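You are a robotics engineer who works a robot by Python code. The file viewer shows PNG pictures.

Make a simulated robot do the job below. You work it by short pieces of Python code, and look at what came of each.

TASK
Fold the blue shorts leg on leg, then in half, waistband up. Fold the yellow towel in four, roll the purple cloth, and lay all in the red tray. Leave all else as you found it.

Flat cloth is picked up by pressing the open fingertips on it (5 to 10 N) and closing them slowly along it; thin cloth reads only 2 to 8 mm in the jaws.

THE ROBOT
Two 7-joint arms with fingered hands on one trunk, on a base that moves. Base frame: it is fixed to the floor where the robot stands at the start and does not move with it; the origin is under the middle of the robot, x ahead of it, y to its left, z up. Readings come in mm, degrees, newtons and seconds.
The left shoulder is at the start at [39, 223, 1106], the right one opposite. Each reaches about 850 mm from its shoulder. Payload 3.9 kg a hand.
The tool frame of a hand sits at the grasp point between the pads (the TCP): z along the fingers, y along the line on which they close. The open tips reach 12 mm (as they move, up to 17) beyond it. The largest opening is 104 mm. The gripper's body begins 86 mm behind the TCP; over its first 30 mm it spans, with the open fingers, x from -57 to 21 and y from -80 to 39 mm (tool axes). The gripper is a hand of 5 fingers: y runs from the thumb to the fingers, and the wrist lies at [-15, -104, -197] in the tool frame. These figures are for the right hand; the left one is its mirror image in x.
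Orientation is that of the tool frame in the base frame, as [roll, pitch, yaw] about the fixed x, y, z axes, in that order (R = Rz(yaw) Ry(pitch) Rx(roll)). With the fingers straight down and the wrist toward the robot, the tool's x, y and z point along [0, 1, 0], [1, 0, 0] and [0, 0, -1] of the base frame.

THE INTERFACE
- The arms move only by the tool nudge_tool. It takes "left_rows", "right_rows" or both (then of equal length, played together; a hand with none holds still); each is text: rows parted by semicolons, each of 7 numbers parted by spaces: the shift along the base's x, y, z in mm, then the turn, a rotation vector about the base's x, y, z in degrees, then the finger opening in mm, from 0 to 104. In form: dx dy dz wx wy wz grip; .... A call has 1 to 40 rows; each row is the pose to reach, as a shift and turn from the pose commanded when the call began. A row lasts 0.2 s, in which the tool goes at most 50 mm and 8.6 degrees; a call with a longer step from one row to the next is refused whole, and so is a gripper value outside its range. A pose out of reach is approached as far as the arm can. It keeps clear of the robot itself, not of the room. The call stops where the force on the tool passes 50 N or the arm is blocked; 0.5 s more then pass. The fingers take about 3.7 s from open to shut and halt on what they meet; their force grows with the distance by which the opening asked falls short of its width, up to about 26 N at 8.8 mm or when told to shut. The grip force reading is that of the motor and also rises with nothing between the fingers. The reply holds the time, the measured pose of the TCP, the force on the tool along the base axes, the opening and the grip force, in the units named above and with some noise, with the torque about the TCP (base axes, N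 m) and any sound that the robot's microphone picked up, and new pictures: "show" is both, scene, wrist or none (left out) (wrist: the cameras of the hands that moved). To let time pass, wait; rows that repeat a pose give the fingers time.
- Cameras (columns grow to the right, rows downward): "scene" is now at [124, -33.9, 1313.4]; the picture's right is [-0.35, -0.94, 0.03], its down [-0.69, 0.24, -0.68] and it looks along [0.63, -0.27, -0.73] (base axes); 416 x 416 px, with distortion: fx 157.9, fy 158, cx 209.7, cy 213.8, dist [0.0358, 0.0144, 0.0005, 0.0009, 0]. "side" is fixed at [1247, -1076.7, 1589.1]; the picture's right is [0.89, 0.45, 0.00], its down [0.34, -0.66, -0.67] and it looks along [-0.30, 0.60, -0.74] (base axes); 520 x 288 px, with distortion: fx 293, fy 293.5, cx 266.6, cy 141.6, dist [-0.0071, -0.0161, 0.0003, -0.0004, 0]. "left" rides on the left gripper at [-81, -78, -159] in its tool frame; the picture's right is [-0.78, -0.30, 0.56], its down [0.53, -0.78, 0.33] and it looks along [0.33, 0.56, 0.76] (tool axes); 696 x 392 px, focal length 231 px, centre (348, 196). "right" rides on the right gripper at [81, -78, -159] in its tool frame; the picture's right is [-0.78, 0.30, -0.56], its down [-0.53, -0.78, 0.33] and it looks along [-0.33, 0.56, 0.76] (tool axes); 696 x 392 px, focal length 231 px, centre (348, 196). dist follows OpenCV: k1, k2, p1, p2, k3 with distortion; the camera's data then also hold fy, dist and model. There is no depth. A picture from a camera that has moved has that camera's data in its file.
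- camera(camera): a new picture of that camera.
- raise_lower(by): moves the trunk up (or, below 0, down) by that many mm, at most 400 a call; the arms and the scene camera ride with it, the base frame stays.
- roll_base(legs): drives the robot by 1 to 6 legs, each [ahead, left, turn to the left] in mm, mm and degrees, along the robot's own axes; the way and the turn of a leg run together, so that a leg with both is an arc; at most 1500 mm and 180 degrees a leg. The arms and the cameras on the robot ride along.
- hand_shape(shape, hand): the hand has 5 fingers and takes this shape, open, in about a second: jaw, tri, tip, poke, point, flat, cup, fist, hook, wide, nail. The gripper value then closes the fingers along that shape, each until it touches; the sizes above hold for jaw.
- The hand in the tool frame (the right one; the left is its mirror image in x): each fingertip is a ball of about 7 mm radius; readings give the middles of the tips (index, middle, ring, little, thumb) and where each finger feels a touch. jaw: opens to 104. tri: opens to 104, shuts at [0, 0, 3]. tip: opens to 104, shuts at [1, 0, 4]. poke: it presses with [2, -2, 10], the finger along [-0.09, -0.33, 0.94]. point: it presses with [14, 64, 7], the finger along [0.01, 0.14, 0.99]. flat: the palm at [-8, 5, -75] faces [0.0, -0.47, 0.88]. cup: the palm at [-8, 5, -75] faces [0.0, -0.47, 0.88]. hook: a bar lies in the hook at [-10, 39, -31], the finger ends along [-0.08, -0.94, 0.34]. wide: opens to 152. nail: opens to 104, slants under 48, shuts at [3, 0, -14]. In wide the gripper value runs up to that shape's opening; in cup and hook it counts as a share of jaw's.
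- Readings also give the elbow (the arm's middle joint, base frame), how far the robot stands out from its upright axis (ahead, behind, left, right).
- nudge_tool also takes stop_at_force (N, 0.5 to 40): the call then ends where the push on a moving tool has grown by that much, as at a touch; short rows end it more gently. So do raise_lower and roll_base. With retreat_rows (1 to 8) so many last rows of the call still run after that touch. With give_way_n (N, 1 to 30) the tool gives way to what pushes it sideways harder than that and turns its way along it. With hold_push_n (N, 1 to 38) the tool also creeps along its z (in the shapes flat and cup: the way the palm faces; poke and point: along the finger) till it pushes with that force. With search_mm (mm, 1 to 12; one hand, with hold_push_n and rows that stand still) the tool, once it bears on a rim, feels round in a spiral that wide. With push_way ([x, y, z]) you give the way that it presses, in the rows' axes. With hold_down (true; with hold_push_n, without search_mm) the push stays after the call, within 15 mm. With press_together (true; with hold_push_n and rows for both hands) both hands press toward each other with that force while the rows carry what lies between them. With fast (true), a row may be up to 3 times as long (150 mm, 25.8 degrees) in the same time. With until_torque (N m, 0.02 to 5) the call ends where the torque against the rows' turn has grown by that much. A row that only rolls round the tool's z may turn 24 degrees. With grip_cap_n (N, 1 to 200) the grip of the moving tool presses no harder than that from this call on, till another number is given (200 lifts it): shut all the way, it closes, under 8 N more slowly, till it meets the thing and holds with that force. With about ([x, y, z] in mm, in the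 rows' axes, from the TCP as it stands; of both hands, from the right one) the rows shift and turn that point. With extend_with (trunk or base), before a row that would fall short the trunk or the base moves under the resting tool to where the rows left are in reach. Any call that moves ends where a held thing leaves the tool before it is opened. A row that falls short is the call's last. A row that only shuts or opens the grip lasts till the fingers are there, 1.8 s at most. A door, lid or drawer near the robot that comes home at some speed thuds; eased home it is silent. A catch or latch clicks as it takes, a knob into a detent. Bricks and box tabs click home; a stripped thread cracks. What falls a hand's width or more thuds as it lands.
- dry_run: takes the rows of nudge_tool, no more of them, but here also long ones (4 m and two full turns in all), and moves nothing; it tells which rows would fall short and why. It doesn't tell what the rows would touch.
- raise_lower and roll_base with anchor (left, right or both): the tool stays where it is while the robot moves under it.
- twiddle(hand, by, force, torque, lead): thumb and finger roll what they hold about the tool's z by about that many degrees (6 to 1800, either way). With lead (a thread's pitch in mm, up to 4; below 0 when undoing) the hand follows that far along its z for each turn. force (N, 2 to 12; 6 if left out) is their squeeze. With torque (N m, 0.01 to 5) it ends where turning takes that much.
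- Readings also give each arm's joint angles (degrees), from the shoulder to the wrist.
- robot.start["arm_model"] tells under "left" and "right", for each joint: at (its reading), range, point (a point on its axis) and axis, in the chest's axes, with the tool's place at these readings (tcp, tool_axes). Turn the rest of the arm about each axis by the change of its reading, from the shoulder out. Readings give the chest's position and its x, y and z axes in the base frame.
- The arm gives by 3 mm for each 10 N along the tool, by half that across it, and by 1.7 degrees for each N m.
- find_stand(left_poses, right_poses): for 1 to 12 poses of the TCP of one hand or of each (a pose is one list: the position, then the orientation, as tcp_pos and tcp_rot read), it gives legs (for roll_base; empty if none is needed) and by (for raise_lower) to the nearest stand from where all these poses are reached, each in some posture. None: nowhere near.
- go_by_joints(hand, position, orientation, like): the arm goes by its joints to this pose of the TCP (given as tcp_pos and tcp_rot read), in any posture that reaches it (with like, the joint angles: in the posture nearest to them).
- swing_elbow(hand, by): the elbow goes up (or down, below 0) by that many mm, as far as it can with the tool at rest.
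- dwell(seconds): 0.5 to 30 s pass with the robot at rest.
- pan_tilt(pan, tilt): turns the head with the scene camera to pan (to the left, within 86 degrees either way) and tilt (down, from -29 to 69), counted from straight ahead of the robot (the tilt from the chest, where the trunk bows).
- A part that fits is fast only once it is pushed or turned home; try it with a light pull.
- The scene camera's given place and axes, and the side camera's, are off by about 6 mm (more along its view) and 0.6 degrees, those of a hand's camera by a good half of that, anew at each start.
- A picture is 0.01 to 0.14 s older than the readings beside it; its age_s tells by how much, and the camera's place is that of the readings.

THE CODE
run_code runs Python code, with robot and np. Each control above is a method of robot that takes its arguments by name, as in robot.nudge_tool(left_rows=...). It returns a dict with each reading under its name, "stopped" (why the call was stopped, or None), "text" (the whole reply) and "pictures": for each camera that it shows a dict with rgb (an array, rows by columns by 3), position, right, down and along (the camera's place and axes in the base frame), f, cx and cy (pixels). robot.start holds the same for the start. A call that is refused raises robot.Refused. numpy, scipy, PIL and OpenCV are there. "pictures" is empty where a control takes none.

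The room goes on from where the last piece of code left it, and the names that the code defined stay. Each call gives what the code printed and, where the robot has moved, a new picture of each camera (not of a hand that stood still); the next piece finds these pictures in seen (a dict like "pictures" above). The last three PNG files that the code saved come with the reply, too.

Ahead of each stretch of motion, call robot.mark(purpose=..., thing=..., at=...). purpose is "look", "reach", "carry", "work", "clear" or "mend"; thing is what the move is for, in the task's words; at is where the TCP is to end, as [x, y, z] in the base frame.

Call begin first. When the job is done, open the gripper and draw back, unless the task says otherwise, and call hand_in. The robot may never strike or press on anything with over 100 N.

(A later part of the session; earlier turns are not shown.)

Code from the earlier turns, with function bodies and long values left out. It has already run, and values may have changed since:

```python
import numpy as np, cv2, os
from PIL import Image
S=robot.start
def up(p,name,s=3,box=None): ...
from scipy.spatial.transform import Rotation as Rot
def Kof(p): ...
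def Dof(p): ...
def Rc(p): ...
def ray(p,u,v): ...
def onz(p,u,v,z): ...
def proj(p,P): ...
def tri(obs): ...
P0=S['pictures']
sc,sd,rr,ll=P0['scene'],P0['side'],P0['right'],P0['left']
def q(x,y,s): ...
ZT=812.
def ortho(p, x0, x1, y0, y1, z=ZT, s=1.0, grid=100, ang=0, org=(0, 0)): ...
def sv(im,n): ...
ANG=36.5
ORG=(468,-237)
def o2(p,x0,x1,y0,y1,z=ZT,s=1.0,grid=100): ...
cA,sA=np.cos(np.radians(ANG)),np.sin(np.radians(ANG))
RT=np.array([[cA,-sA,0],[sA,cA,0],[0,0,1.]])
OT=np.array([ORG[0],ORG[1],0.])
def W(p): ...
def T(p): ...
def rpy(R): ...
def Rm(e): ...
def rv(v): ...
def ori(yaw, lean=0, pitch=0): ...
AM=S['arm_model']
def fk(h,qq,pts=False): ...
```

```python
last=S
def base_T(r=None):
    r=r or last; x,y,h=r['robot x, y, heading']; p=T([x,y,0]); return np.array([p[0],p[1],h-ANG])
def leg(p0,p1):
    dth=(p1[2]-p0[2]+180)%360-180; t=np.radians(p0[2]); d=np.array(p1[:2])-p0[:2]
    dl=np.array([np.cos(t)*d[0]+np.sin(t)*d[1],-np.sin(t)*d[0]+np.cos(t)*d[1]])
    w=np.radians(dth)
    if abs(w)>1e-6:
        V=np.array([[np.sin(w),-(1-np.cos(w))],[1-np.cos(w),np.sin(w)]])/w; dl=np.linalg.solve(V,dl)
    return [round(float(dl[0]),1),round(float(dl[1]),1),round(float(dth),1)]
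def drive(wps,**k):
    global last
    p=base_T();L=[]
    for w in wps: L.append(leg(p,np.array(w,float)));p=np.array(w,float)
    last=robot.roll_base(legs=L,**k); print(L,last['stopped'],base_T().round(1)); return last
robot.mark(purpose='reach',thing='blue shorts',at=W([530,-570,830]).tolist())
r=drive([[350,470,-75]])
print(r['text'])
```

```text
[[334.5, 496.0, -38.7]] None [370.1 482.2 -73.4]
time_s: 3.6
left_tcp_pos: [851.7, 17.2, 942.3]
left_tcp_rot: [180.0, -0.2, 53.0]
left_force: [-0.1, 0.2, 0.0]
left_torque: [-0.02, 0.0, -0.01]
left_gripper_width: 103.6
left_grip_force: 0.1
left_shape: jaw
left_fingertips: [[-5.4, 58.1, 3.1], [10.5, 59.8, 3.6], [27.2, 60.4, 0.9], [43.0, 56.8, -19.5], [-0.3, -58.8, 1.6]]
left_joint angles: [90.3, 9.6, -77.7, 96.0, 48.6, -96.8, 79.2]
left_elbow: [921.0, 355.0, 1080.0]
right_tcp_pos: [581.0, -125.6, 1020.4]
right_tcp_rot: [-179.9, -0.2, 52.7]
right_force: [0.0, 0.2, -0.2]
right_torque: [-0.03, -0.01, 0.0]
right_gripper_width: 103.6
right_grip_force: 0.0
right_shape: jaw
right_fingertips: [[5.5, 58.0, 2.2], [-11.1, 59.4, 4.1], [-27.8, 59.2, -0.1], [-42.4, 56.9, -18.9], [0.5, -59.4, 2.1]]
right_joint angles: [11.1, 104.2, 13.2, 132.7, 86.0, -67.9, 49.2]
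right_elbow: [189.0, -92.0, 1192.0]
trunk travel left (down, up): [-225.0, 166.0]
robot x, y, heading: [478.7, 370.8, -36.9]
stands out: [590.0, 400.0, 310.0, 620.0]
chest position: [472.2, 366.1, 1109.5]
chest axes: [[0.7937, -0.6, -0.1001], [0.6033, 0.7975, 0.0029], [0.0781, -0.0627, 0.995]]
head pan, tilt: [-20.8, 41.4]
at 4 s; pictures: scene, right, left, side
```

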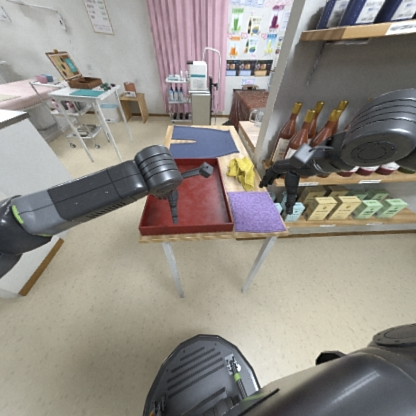

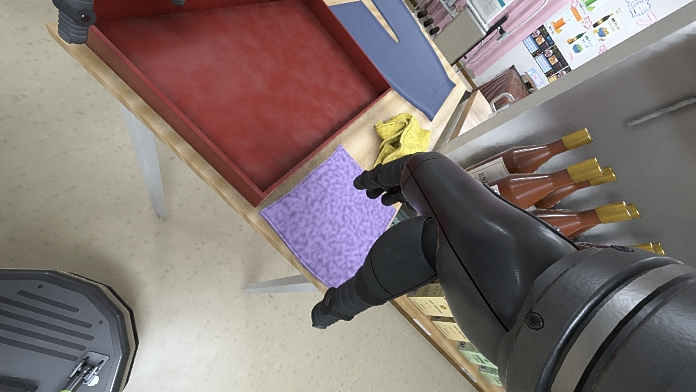

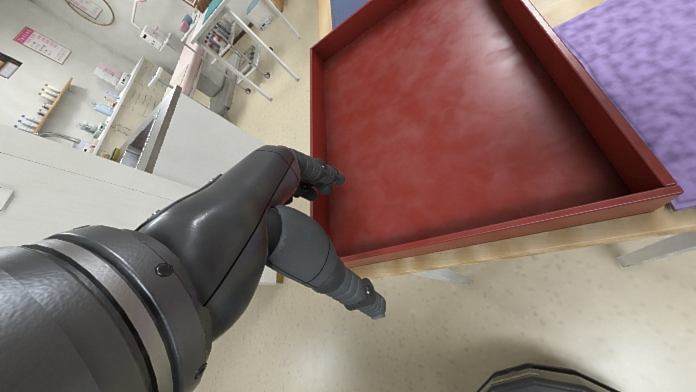

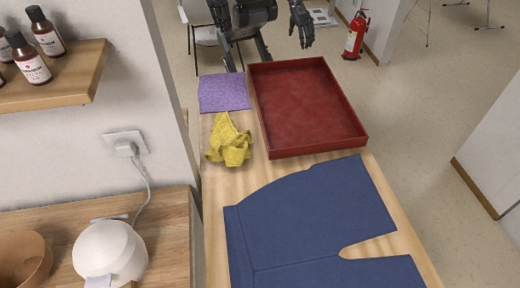

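```python
P1=dict(seen)
sv(o2(seen['scene'],-600,2400,-2600,800,z=0,s=.35,grid=200),'a.png')
sv(np.hstack([o2(seen['scene'],-200,800,-1400,200,s=.7),o2(seen['right'],-200,800,-1400,200,s=.7)]),'b.png')
up(seen['scene'],'c.png',5,(100,40,340,260))
```

```text
at 4 s; pictures: a.png, b.png, c.png
```

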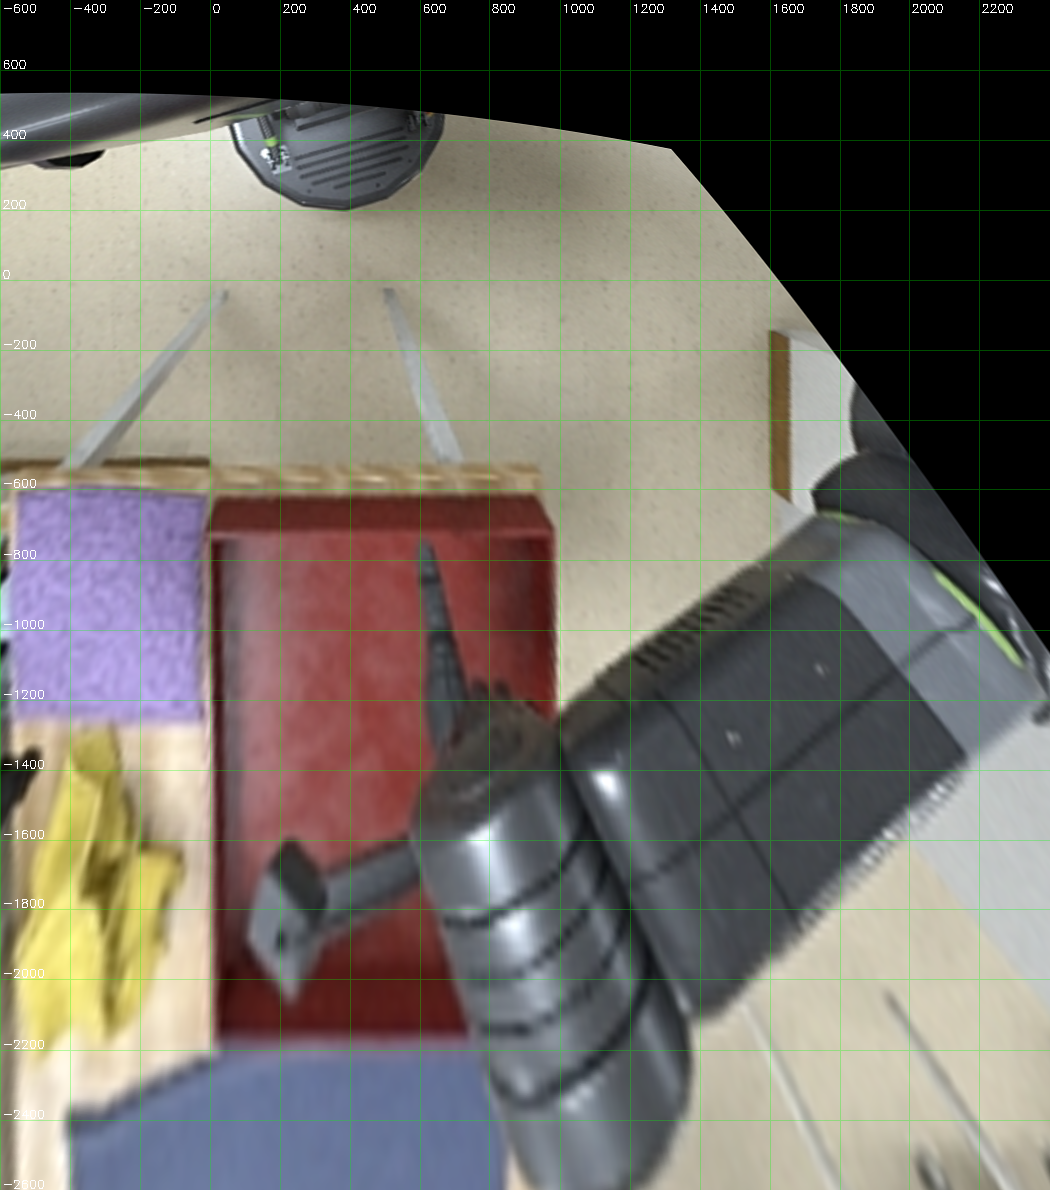

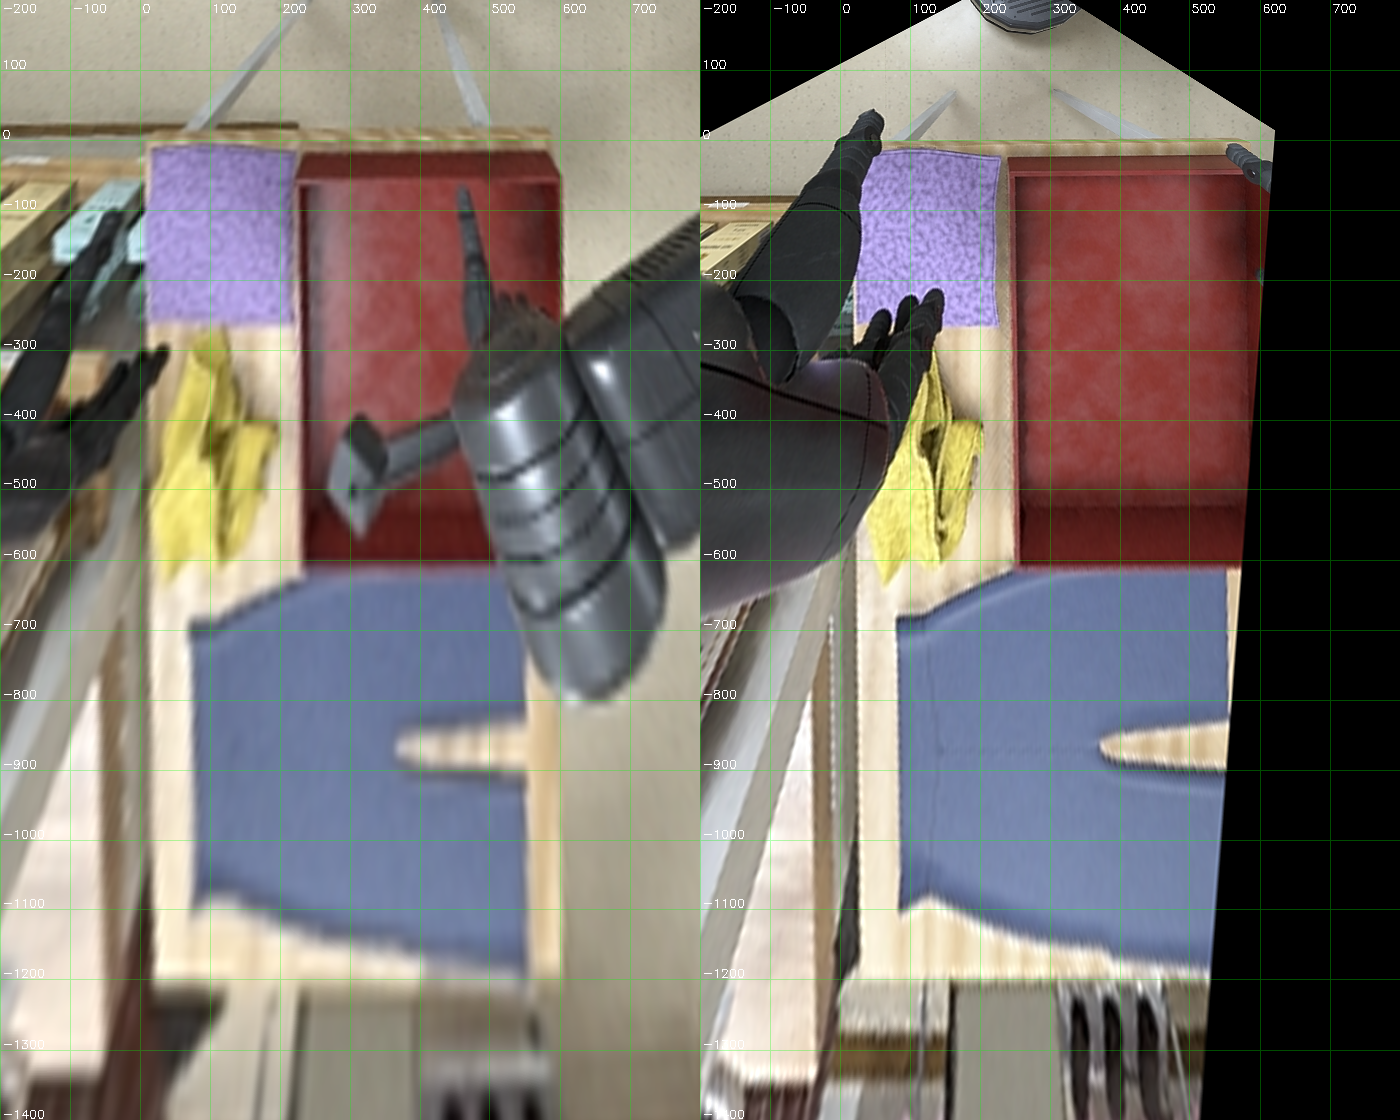

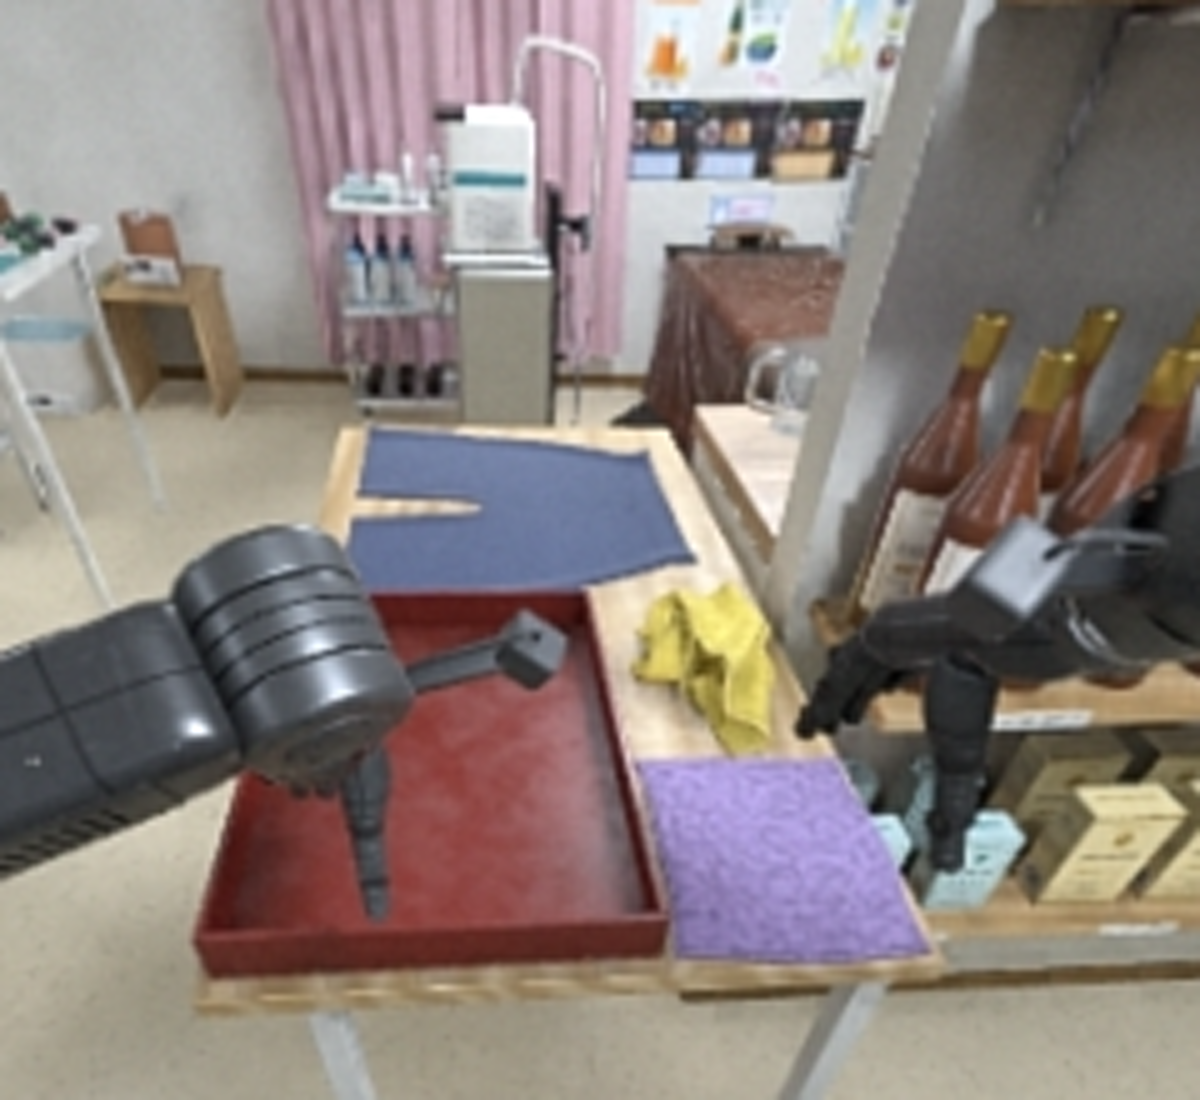

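```python
r=drive([[960,150,-135],[990,-350,-180],[890,-870,-180]])
print(r['text'])
```

```text
[[186.2, 685.9, -61.6], [167.9, 485.8, -45.0], [100.0, 520.0, 0.0]] None [ 883.8 -879.2 -179.5]
time_s: 13.3
left_tcp_pos: [1261.8, -686.1, 942.2]
left_tcp_rot: [-179.9, -0.1, -53.0]
left_force: [0.2, -0.2, 0.0]
left_torque: [0.03, 0.02, -0.02]
left_gripper_width: 103.6
left_grip_force: 0.0
left_shape: jaw
left_fingertips: [[-5.4, 58.1, 3.1], [10.5, 59.8, 3.6], [27.2, 60.4, 0.9], [43.0, 56.8, -19.5], [-0.3, -58.8, 1.6]]
left_joint angles: [90.3, 9.7, -77.6, 96.1, 48.7, -96.8, 79.1]
left_elbow: [1567.0, -844.0, 1080.0]
right_tcp_pos: [1199.3, -386.3, 1020.7]
right_tcp_rot: [-179.9, 0.0, -53.3]
right_force: [0.2, 0.2, 0.0]
right_torque: [-0.02, 0.01, 0.01]
right_gripper_width: 103.6
right_grip_force: 0.0
right_shape: jaw
right_fingertips: [[5.5, 58.0, 2.2], [-11.1, 59.4, 4.1], [-27.8, 59.2, -0.1], [-42.4, 56.9, -18.9], [0.5, -59.4, 2.1]]
right_joint angles: [10.9, 104.5, 13.4, 132.7, 86.1, -67.7, 49.3]
right_elbow: [1339.0, -17.0, 1194.0]
trunk travel left (down, up): [-225.0, 166.0]
robot x, y, heading: [1701.4, -418.1, -143.0]
stands out: [590.0, 400.0, 320.0, 620.0]
chest position: [1701.7, -417.1, 1109.5]
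chest axes: [[-0.7957, -0.5972, -0.1008], [0.6002, -0.7999, 0.0014], [-0.0814, -0.0594, 0.9949]]
head pan, tilt: [-20.8, 41.4]
cut short: leg 1
at 13 s; pictures: scene, right, left, side
```

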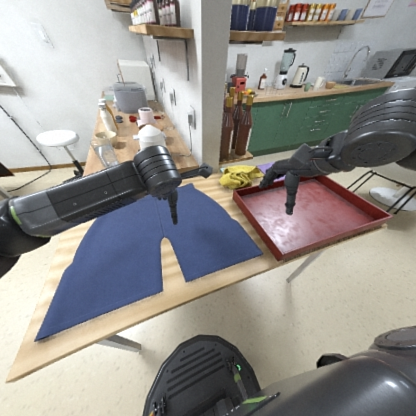

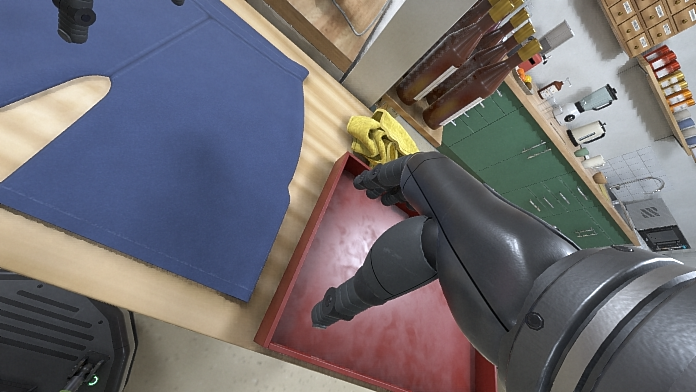

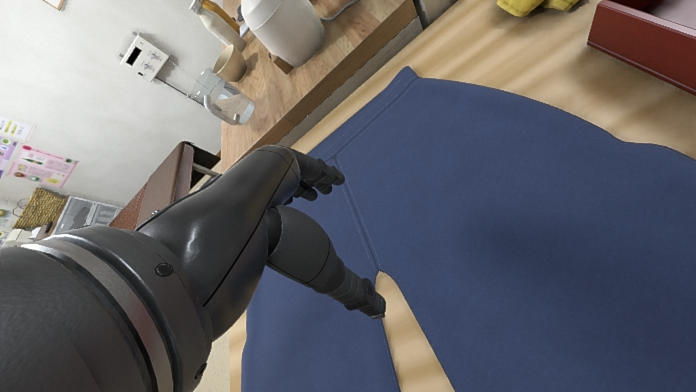

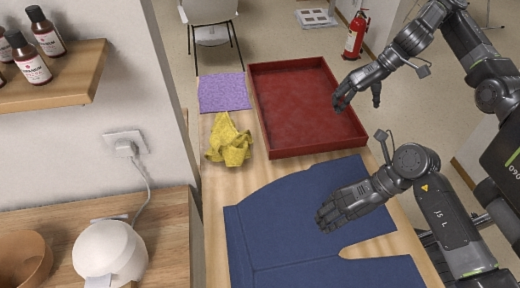

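```python
P2=dict(seen)
sv(np.hstack([o2(seen['scene'],-100,700,-1300,-400,s=.9),o2(seen['left'],-100,700,-1300,-400,s=.9)]),'a.png')
sv(np.hstack([o2(seen['right'],-100,700,-1100,-200,s=.9),o2(seen['side'],-100,700,-1100,-200,s=.9)]),'b.png')
up(seen['side'],'c.png',3)
```

```text
at 13 s; pictures: a.png, b.png, c.png
```

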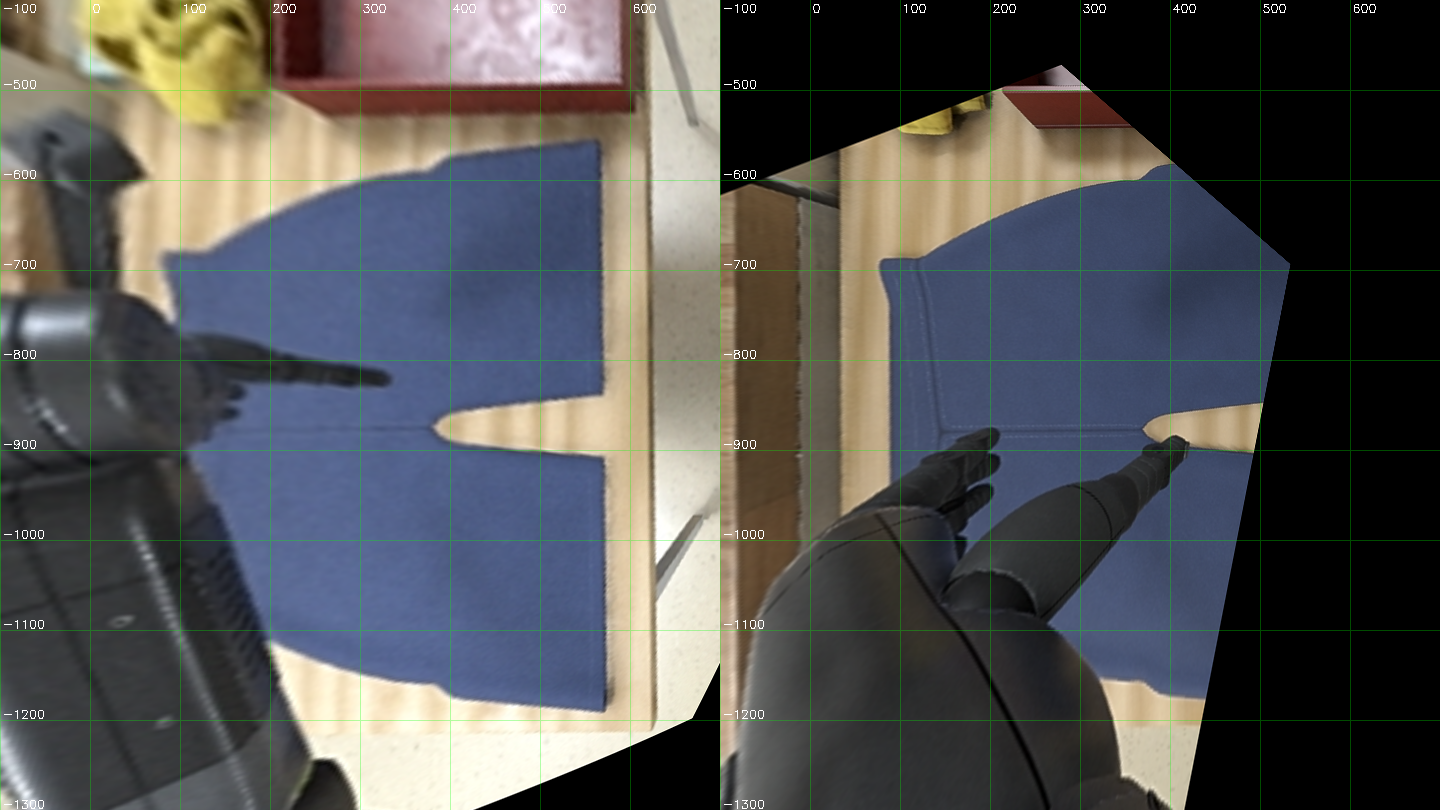

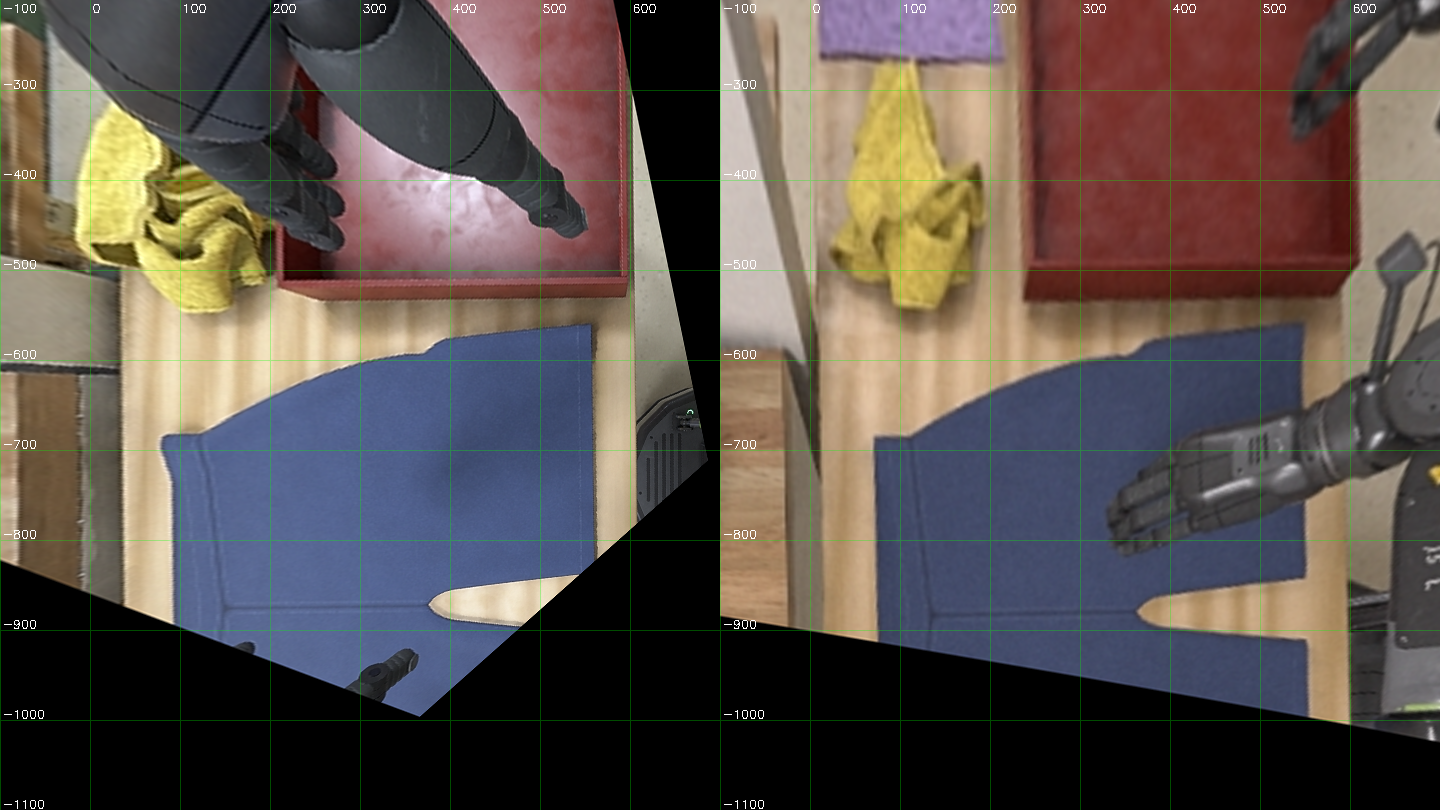

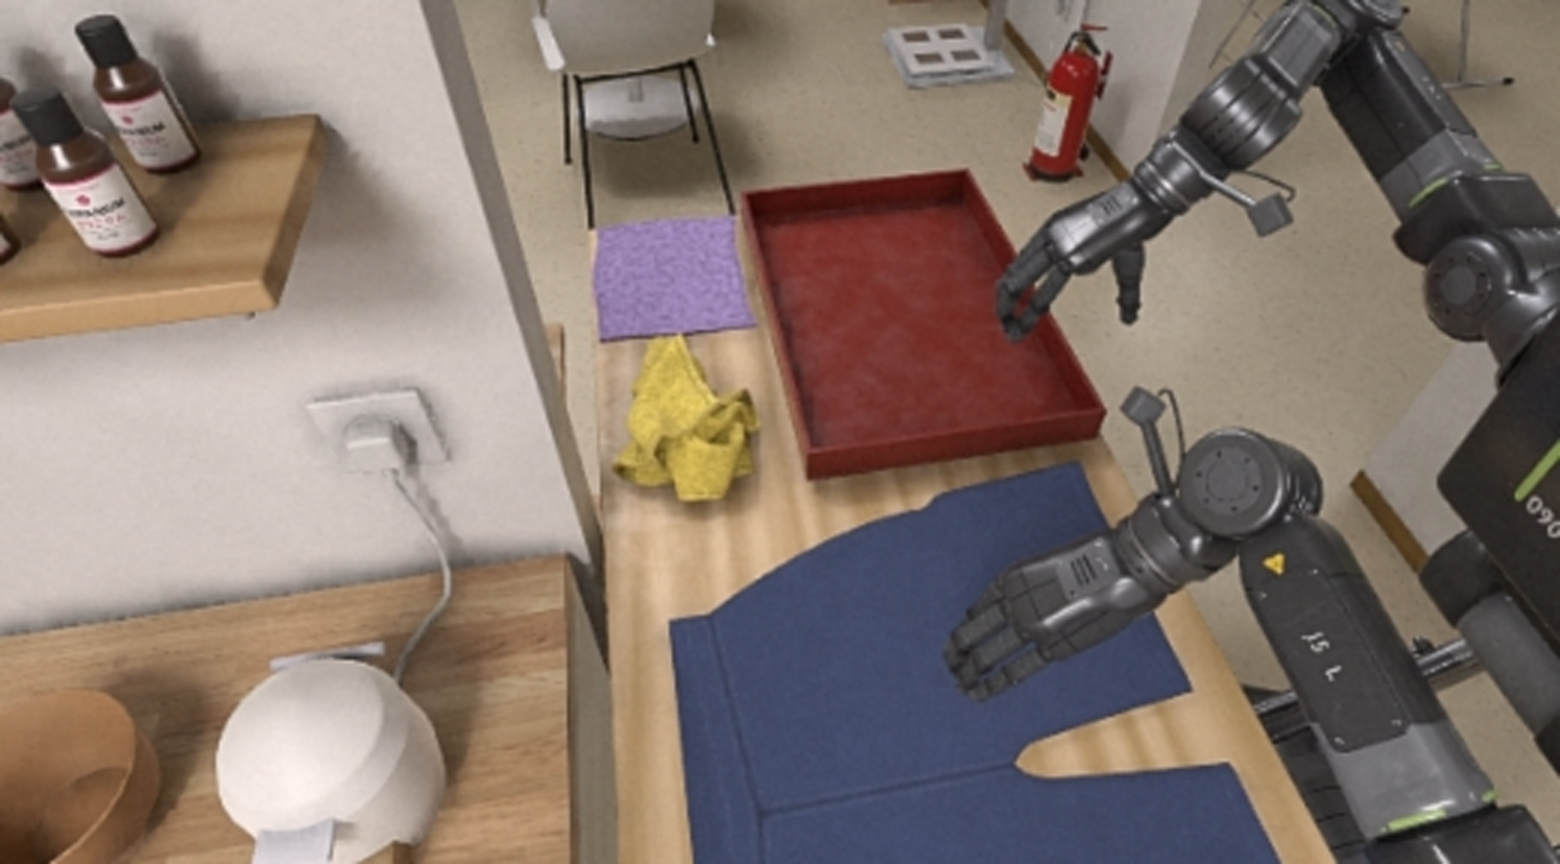

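```python
up(seen['right'],'a.png',4,(0,0,430,340))
up(seen['left'],'b.png',3,(200,0,696,392))
up(seen['scene'],'c.png',3)
```

```text
at 13 s; pictures: a.png, b.png, c.png
```

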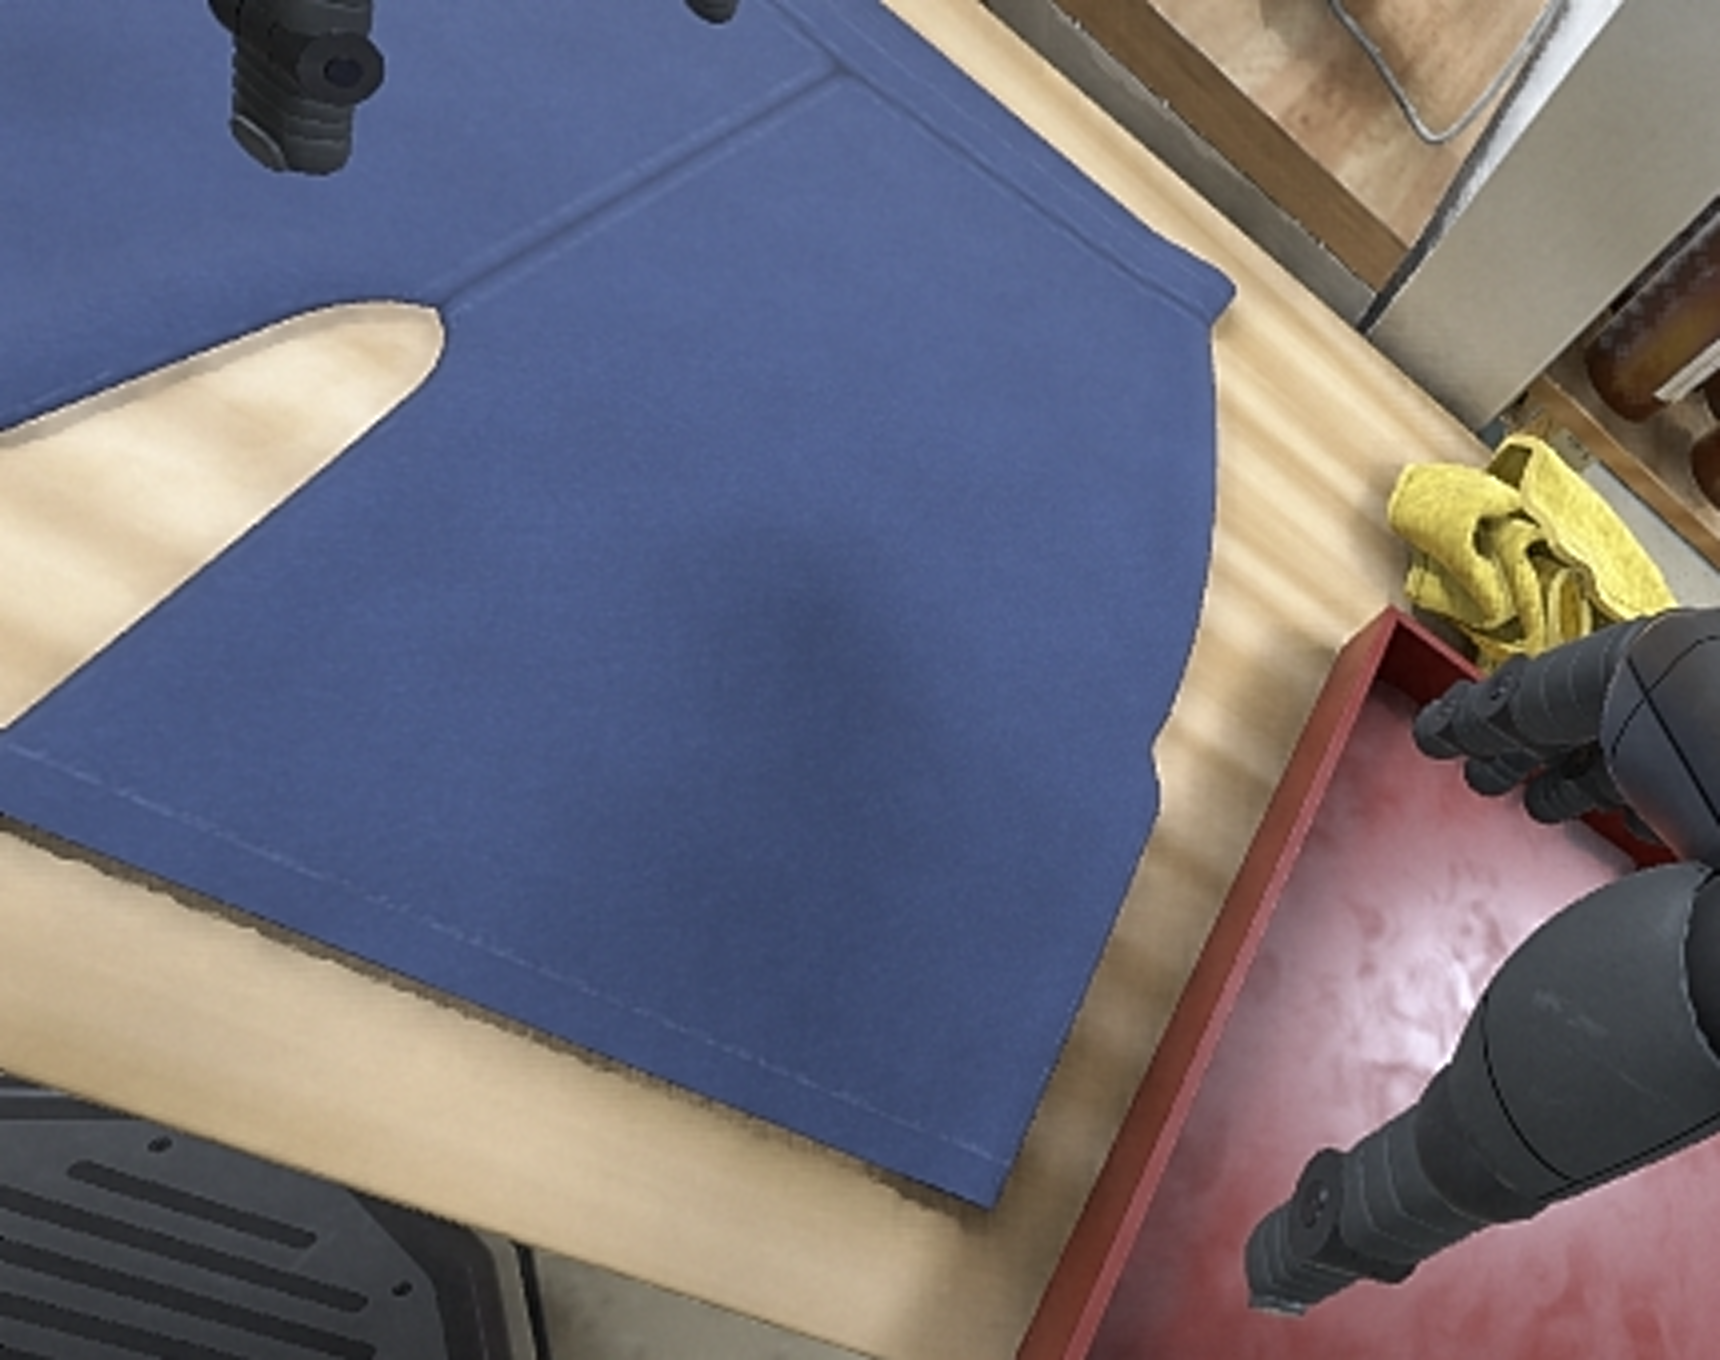

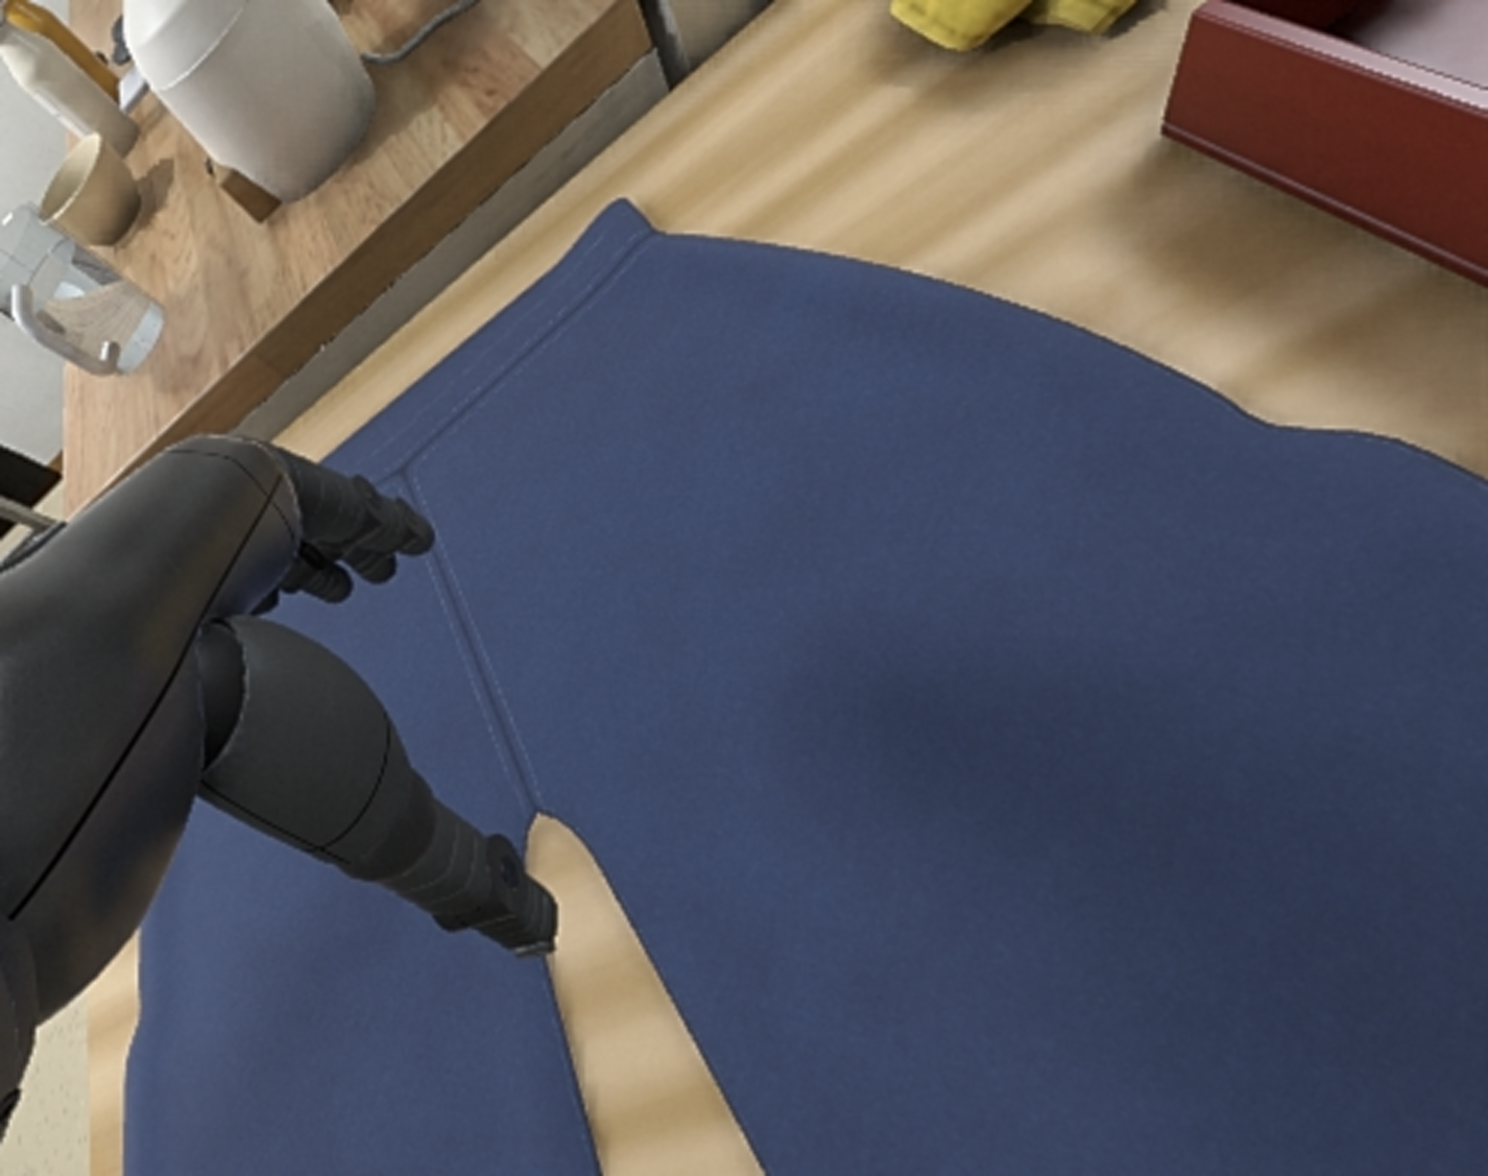

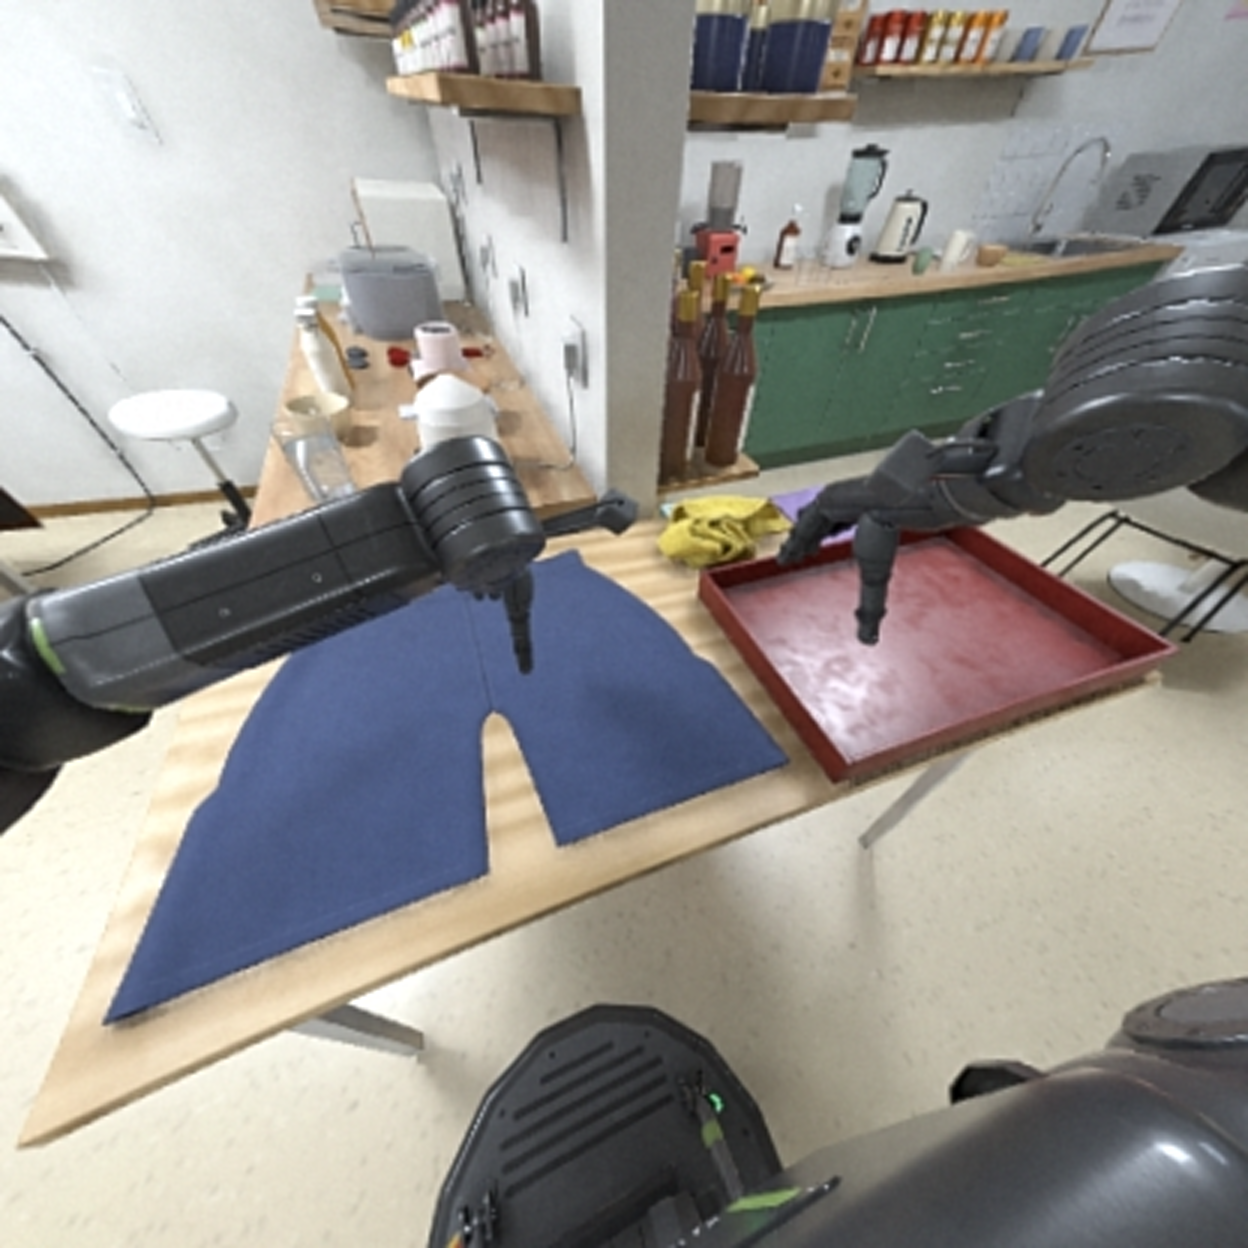

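```python
from scipy.optimize import least_squares
OBS=[]
def add(cam,p,s,off,d):
    for k,(x,y) in d.items():
        u,v=q(x,y,s); OBS.append((cam,p,k,u+off[0],v+off[1]))
add('scene',P0['scene'],3,(0,0),dict(pNR=(662,672),pNL=(553,609),pFL=(641,538),pFR=(740,578),tFR=(697,457),tFL=(567,417),cr=(713,410)))
add('side',P0['side'],3,(0,0),dict(pNR=(596,229),pNL=(735,215),pFL=(756,326),pFR=(600,341),tFR=(807,449),tFL=(1105,409),tNR=(742,191),tNL=(968,169),cr=(1015,765),hoR=(1079,461),hiR=(1191,691),hiL=(1229,763),wR=(669,620),jR=(710,614),seam=(762,812),nR=(920,508)))
add('right',P0['right'],2,(0,0),dict(pNR=(511,356),pNL=(491,156),pFL=(696,209),tFR=(843,213),tFL=(782,44),tNR=(501,112),cr=(909,211)))
add('left',P0['left'],1,(0,0),dict(pNR=(579,186),pNL=(403,145),pFL=(470,13),tNR=(387,125),tNL=(270,111)))
add('scene',P1['scene'],5,(100,40),dict(tNL=(194,937),tNR=(668,915),tFR=(586,591),pNR=(931,957),pNL=(677,958),pFR=(838,758),pFL=(638,762),cr=(482,508),wR=(696,561),hoL=(371,430)))
add('right',P1['right'],1,(0,0),dict(tNR=(262,195),tFR=(390,88),pNL=(260,211),pFL=(341,146)))
add('left',P1['left'],1,(0,0),dict(tNR=(683,190),tFL=(311,49)))
add('right',P2['right'],4,(0,0),dict(cr=(440,308),seam=(843,68),wR=(1237,289),jR=(1213,324),nR=(1153,750),hoR=(993,1209),tFR=(1393,605)))
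add('left',P2['left'],3,(200,0),dict(wR=(624,198),jR=(657,232),seam=(405,470),cr=(538,812),nR=(1272,426)))
add('scene',P2['scene'],3,(0,0),dict(cr=(494,711),hoR=(790,763),hiR=(560,846),hiL=(488,875),hoL=(104,1023),wR=(576,549),tFR=(700,570),tFL=(834,778),tNL=(1177,648)))
CAMS=['scene','side','left','right']
CAL={c:np.zeros(6) for c in CAMS}
def corr(p,c):
    R=Rc(p);p2=dict(p);p2['position']=np.array(p['position'])+R@c[:3];R2=R@rv(c[3:])
    p2['right'],p2['down'],p2['along']=R2[:,0],R2[:,1],R2[:,2];return p2
FIX=[]  # (cam,p,X,u,v)
def BA(show=True):
    names=sorted({o[2] for o in OBS}); names=[n for n in names if sum(o[2]==n for o in OBS)>1]
    X0=np.array([tri([(o[1],o[3],o[4]) for o in OBS if o[2]==n])[0] for n in names])
    ob=[o for o in OBS if o[2] in names]
    def f(x):
        c=x[:24].reshape(4,6);X=x[24:].reshape(-1,3);r=[]
        for cam,p,k,u,v in ob: r+=list((proj(corr(p,c[CAMS.index(cam)]),X[names.index(k)])[0]-[u,v])/.6)
        for cam,p,Xf,u,v in FIX: r+=list((proj(corr(p,c[CAMS.index(cam)]),Xf)[0]-[u,v])/1.)
        for i,s in enumerate([1,1,.6,.6]): r+=list(c[i,:3]/(np.array([4,4,7])*s))+list(c[i,3:]/(.45*s))
        return np.array(r)
    so=least_squares(f,np.r_[np.zeros(24),X0.ravel()],loss='soft_l1',f_scale=2)
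    for i,cn in enumerate(CAMS): CAL[cn]=so.x[6*i:6*i+6]
    X=so.x[24:].reshape(-1,3)
    if show:
        for cn in CAMS: print(cn,CAL[cn].round(2))
        for n,x in zip(names,X): print(n,T(x).round(1))
        rs=so.fun[:2*len(ob)]*.6; print('rms',rs.std(),[(ob[i//2][0],ob[i//2][2],round(rs[i],1)) for i in np.where(abs(rs)>1.3)[0]])
    return dict(zip(names,X))
PTS=BA()
```

```text
scene [-2.06 -2.82  8.05 -0.19 -0.45  0.08]
side [ 1.87  0.47  6.04 -0.22  0.44  0.32]
left [ 0.17  2.4  -2.64 -0.06  0.1  -0.06]
right [ 0.86  0.18 -1.42 -0.14 -0.35  0.07]
cr [ 369.9 -880.   801.7]
hiL [ 561.4 -912.7  798. ]
hiR [ 559.1 -840.9  797.6]
hoL [  561.8 -1199.9   801.1]
hoR [ 558.  -558.8  803. ]
jR [ 118.7 -685.   807.3]
nR [ 364.8 -590.3  797.1]
pFL [ 225.  -266.9  807. ]
pFR [  21.9 -264.3  806.7]
pNL [229.3 -25.  808.1]
pNR [ 24.5 -19.1 804.5]
seam [ 142.8 -881.5  804.7]
tFL [ 594.6 -533.1  846.1]
tFR [ 247.8 -529.5  848.8]
tNL [587.5 -26.3 850.5]
tNR [241.7 -28.2 850.4]
wR [  79.3 -686.   808.4]
rms 0.6284948944438359 [('side', 'tFL', np.float64(1.7)), ('left', 'tNR', np.float64(1.9)), ('right', 'tFR', np.float64(1.5)), ('right', 'pFL', np.float64(-1.6)), ('scene', 'tFL', np.float64(2.2)), ('scene', 'tFL', np.float64(-4.1))]
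at 13 s; pictures: none, as the robot has not moved
```

```python
ZT=803.
def C(cam,src=None):
    p=(src or seen)[cam]; return corr(p,CAL[cam])
def o2(p,x0,x1,y0,y1,z=None,s=1.0,grid=100): return ortho(p,x0,x1,y0,y1,ZT if z is None else z,s,grid,ANG,ORG)
def robpt(b,x,y,z):
    t=np.radians(b[2]); return W([b[0]+x*np.cos(t)-y*np.sin(t),b[1]+x*np.sin(t)+y*np.cos(t),z])
def drawring(p,b,box,s):
    im=cv2.resize(np.ascontiguousarray(p['rgb'][box[1]:box[3],box[0]:box[2]]),None,fx=s,fy=s,interpolation=cv2.INTER_CUBIC)
    for z,col in((800,(0,255,0)),(900,(255,255,0))):
        for x in(0,100,200):
            uv=(proj(p,[robpt(b,x,y,z) for y in(-150,0,150)])-box[:2]+.5)*s
            cv2.polylines(im,[uv.astype(np.int32)],False,col,1); cv2.circle(im,tuple(uv[1].astype(int)),3,col,-1)
    return im
a=drawring(C('side',P1),[370.1,482.2,-73.4],(180,0,340,110),5)
b=drawring(C('side',P2),base_T(),(390,90,520,288),4)
H=max(a.shape[0],b.shape[0]);pad=lambda i,H:np.pad(i,((0,H-i.shape[0]),(0,0),(0,0)))
sv(np.hstack([pad(a,H),pad(b,H)]),'a.png')
```

```text
at 13 s; pictures: a.png
```

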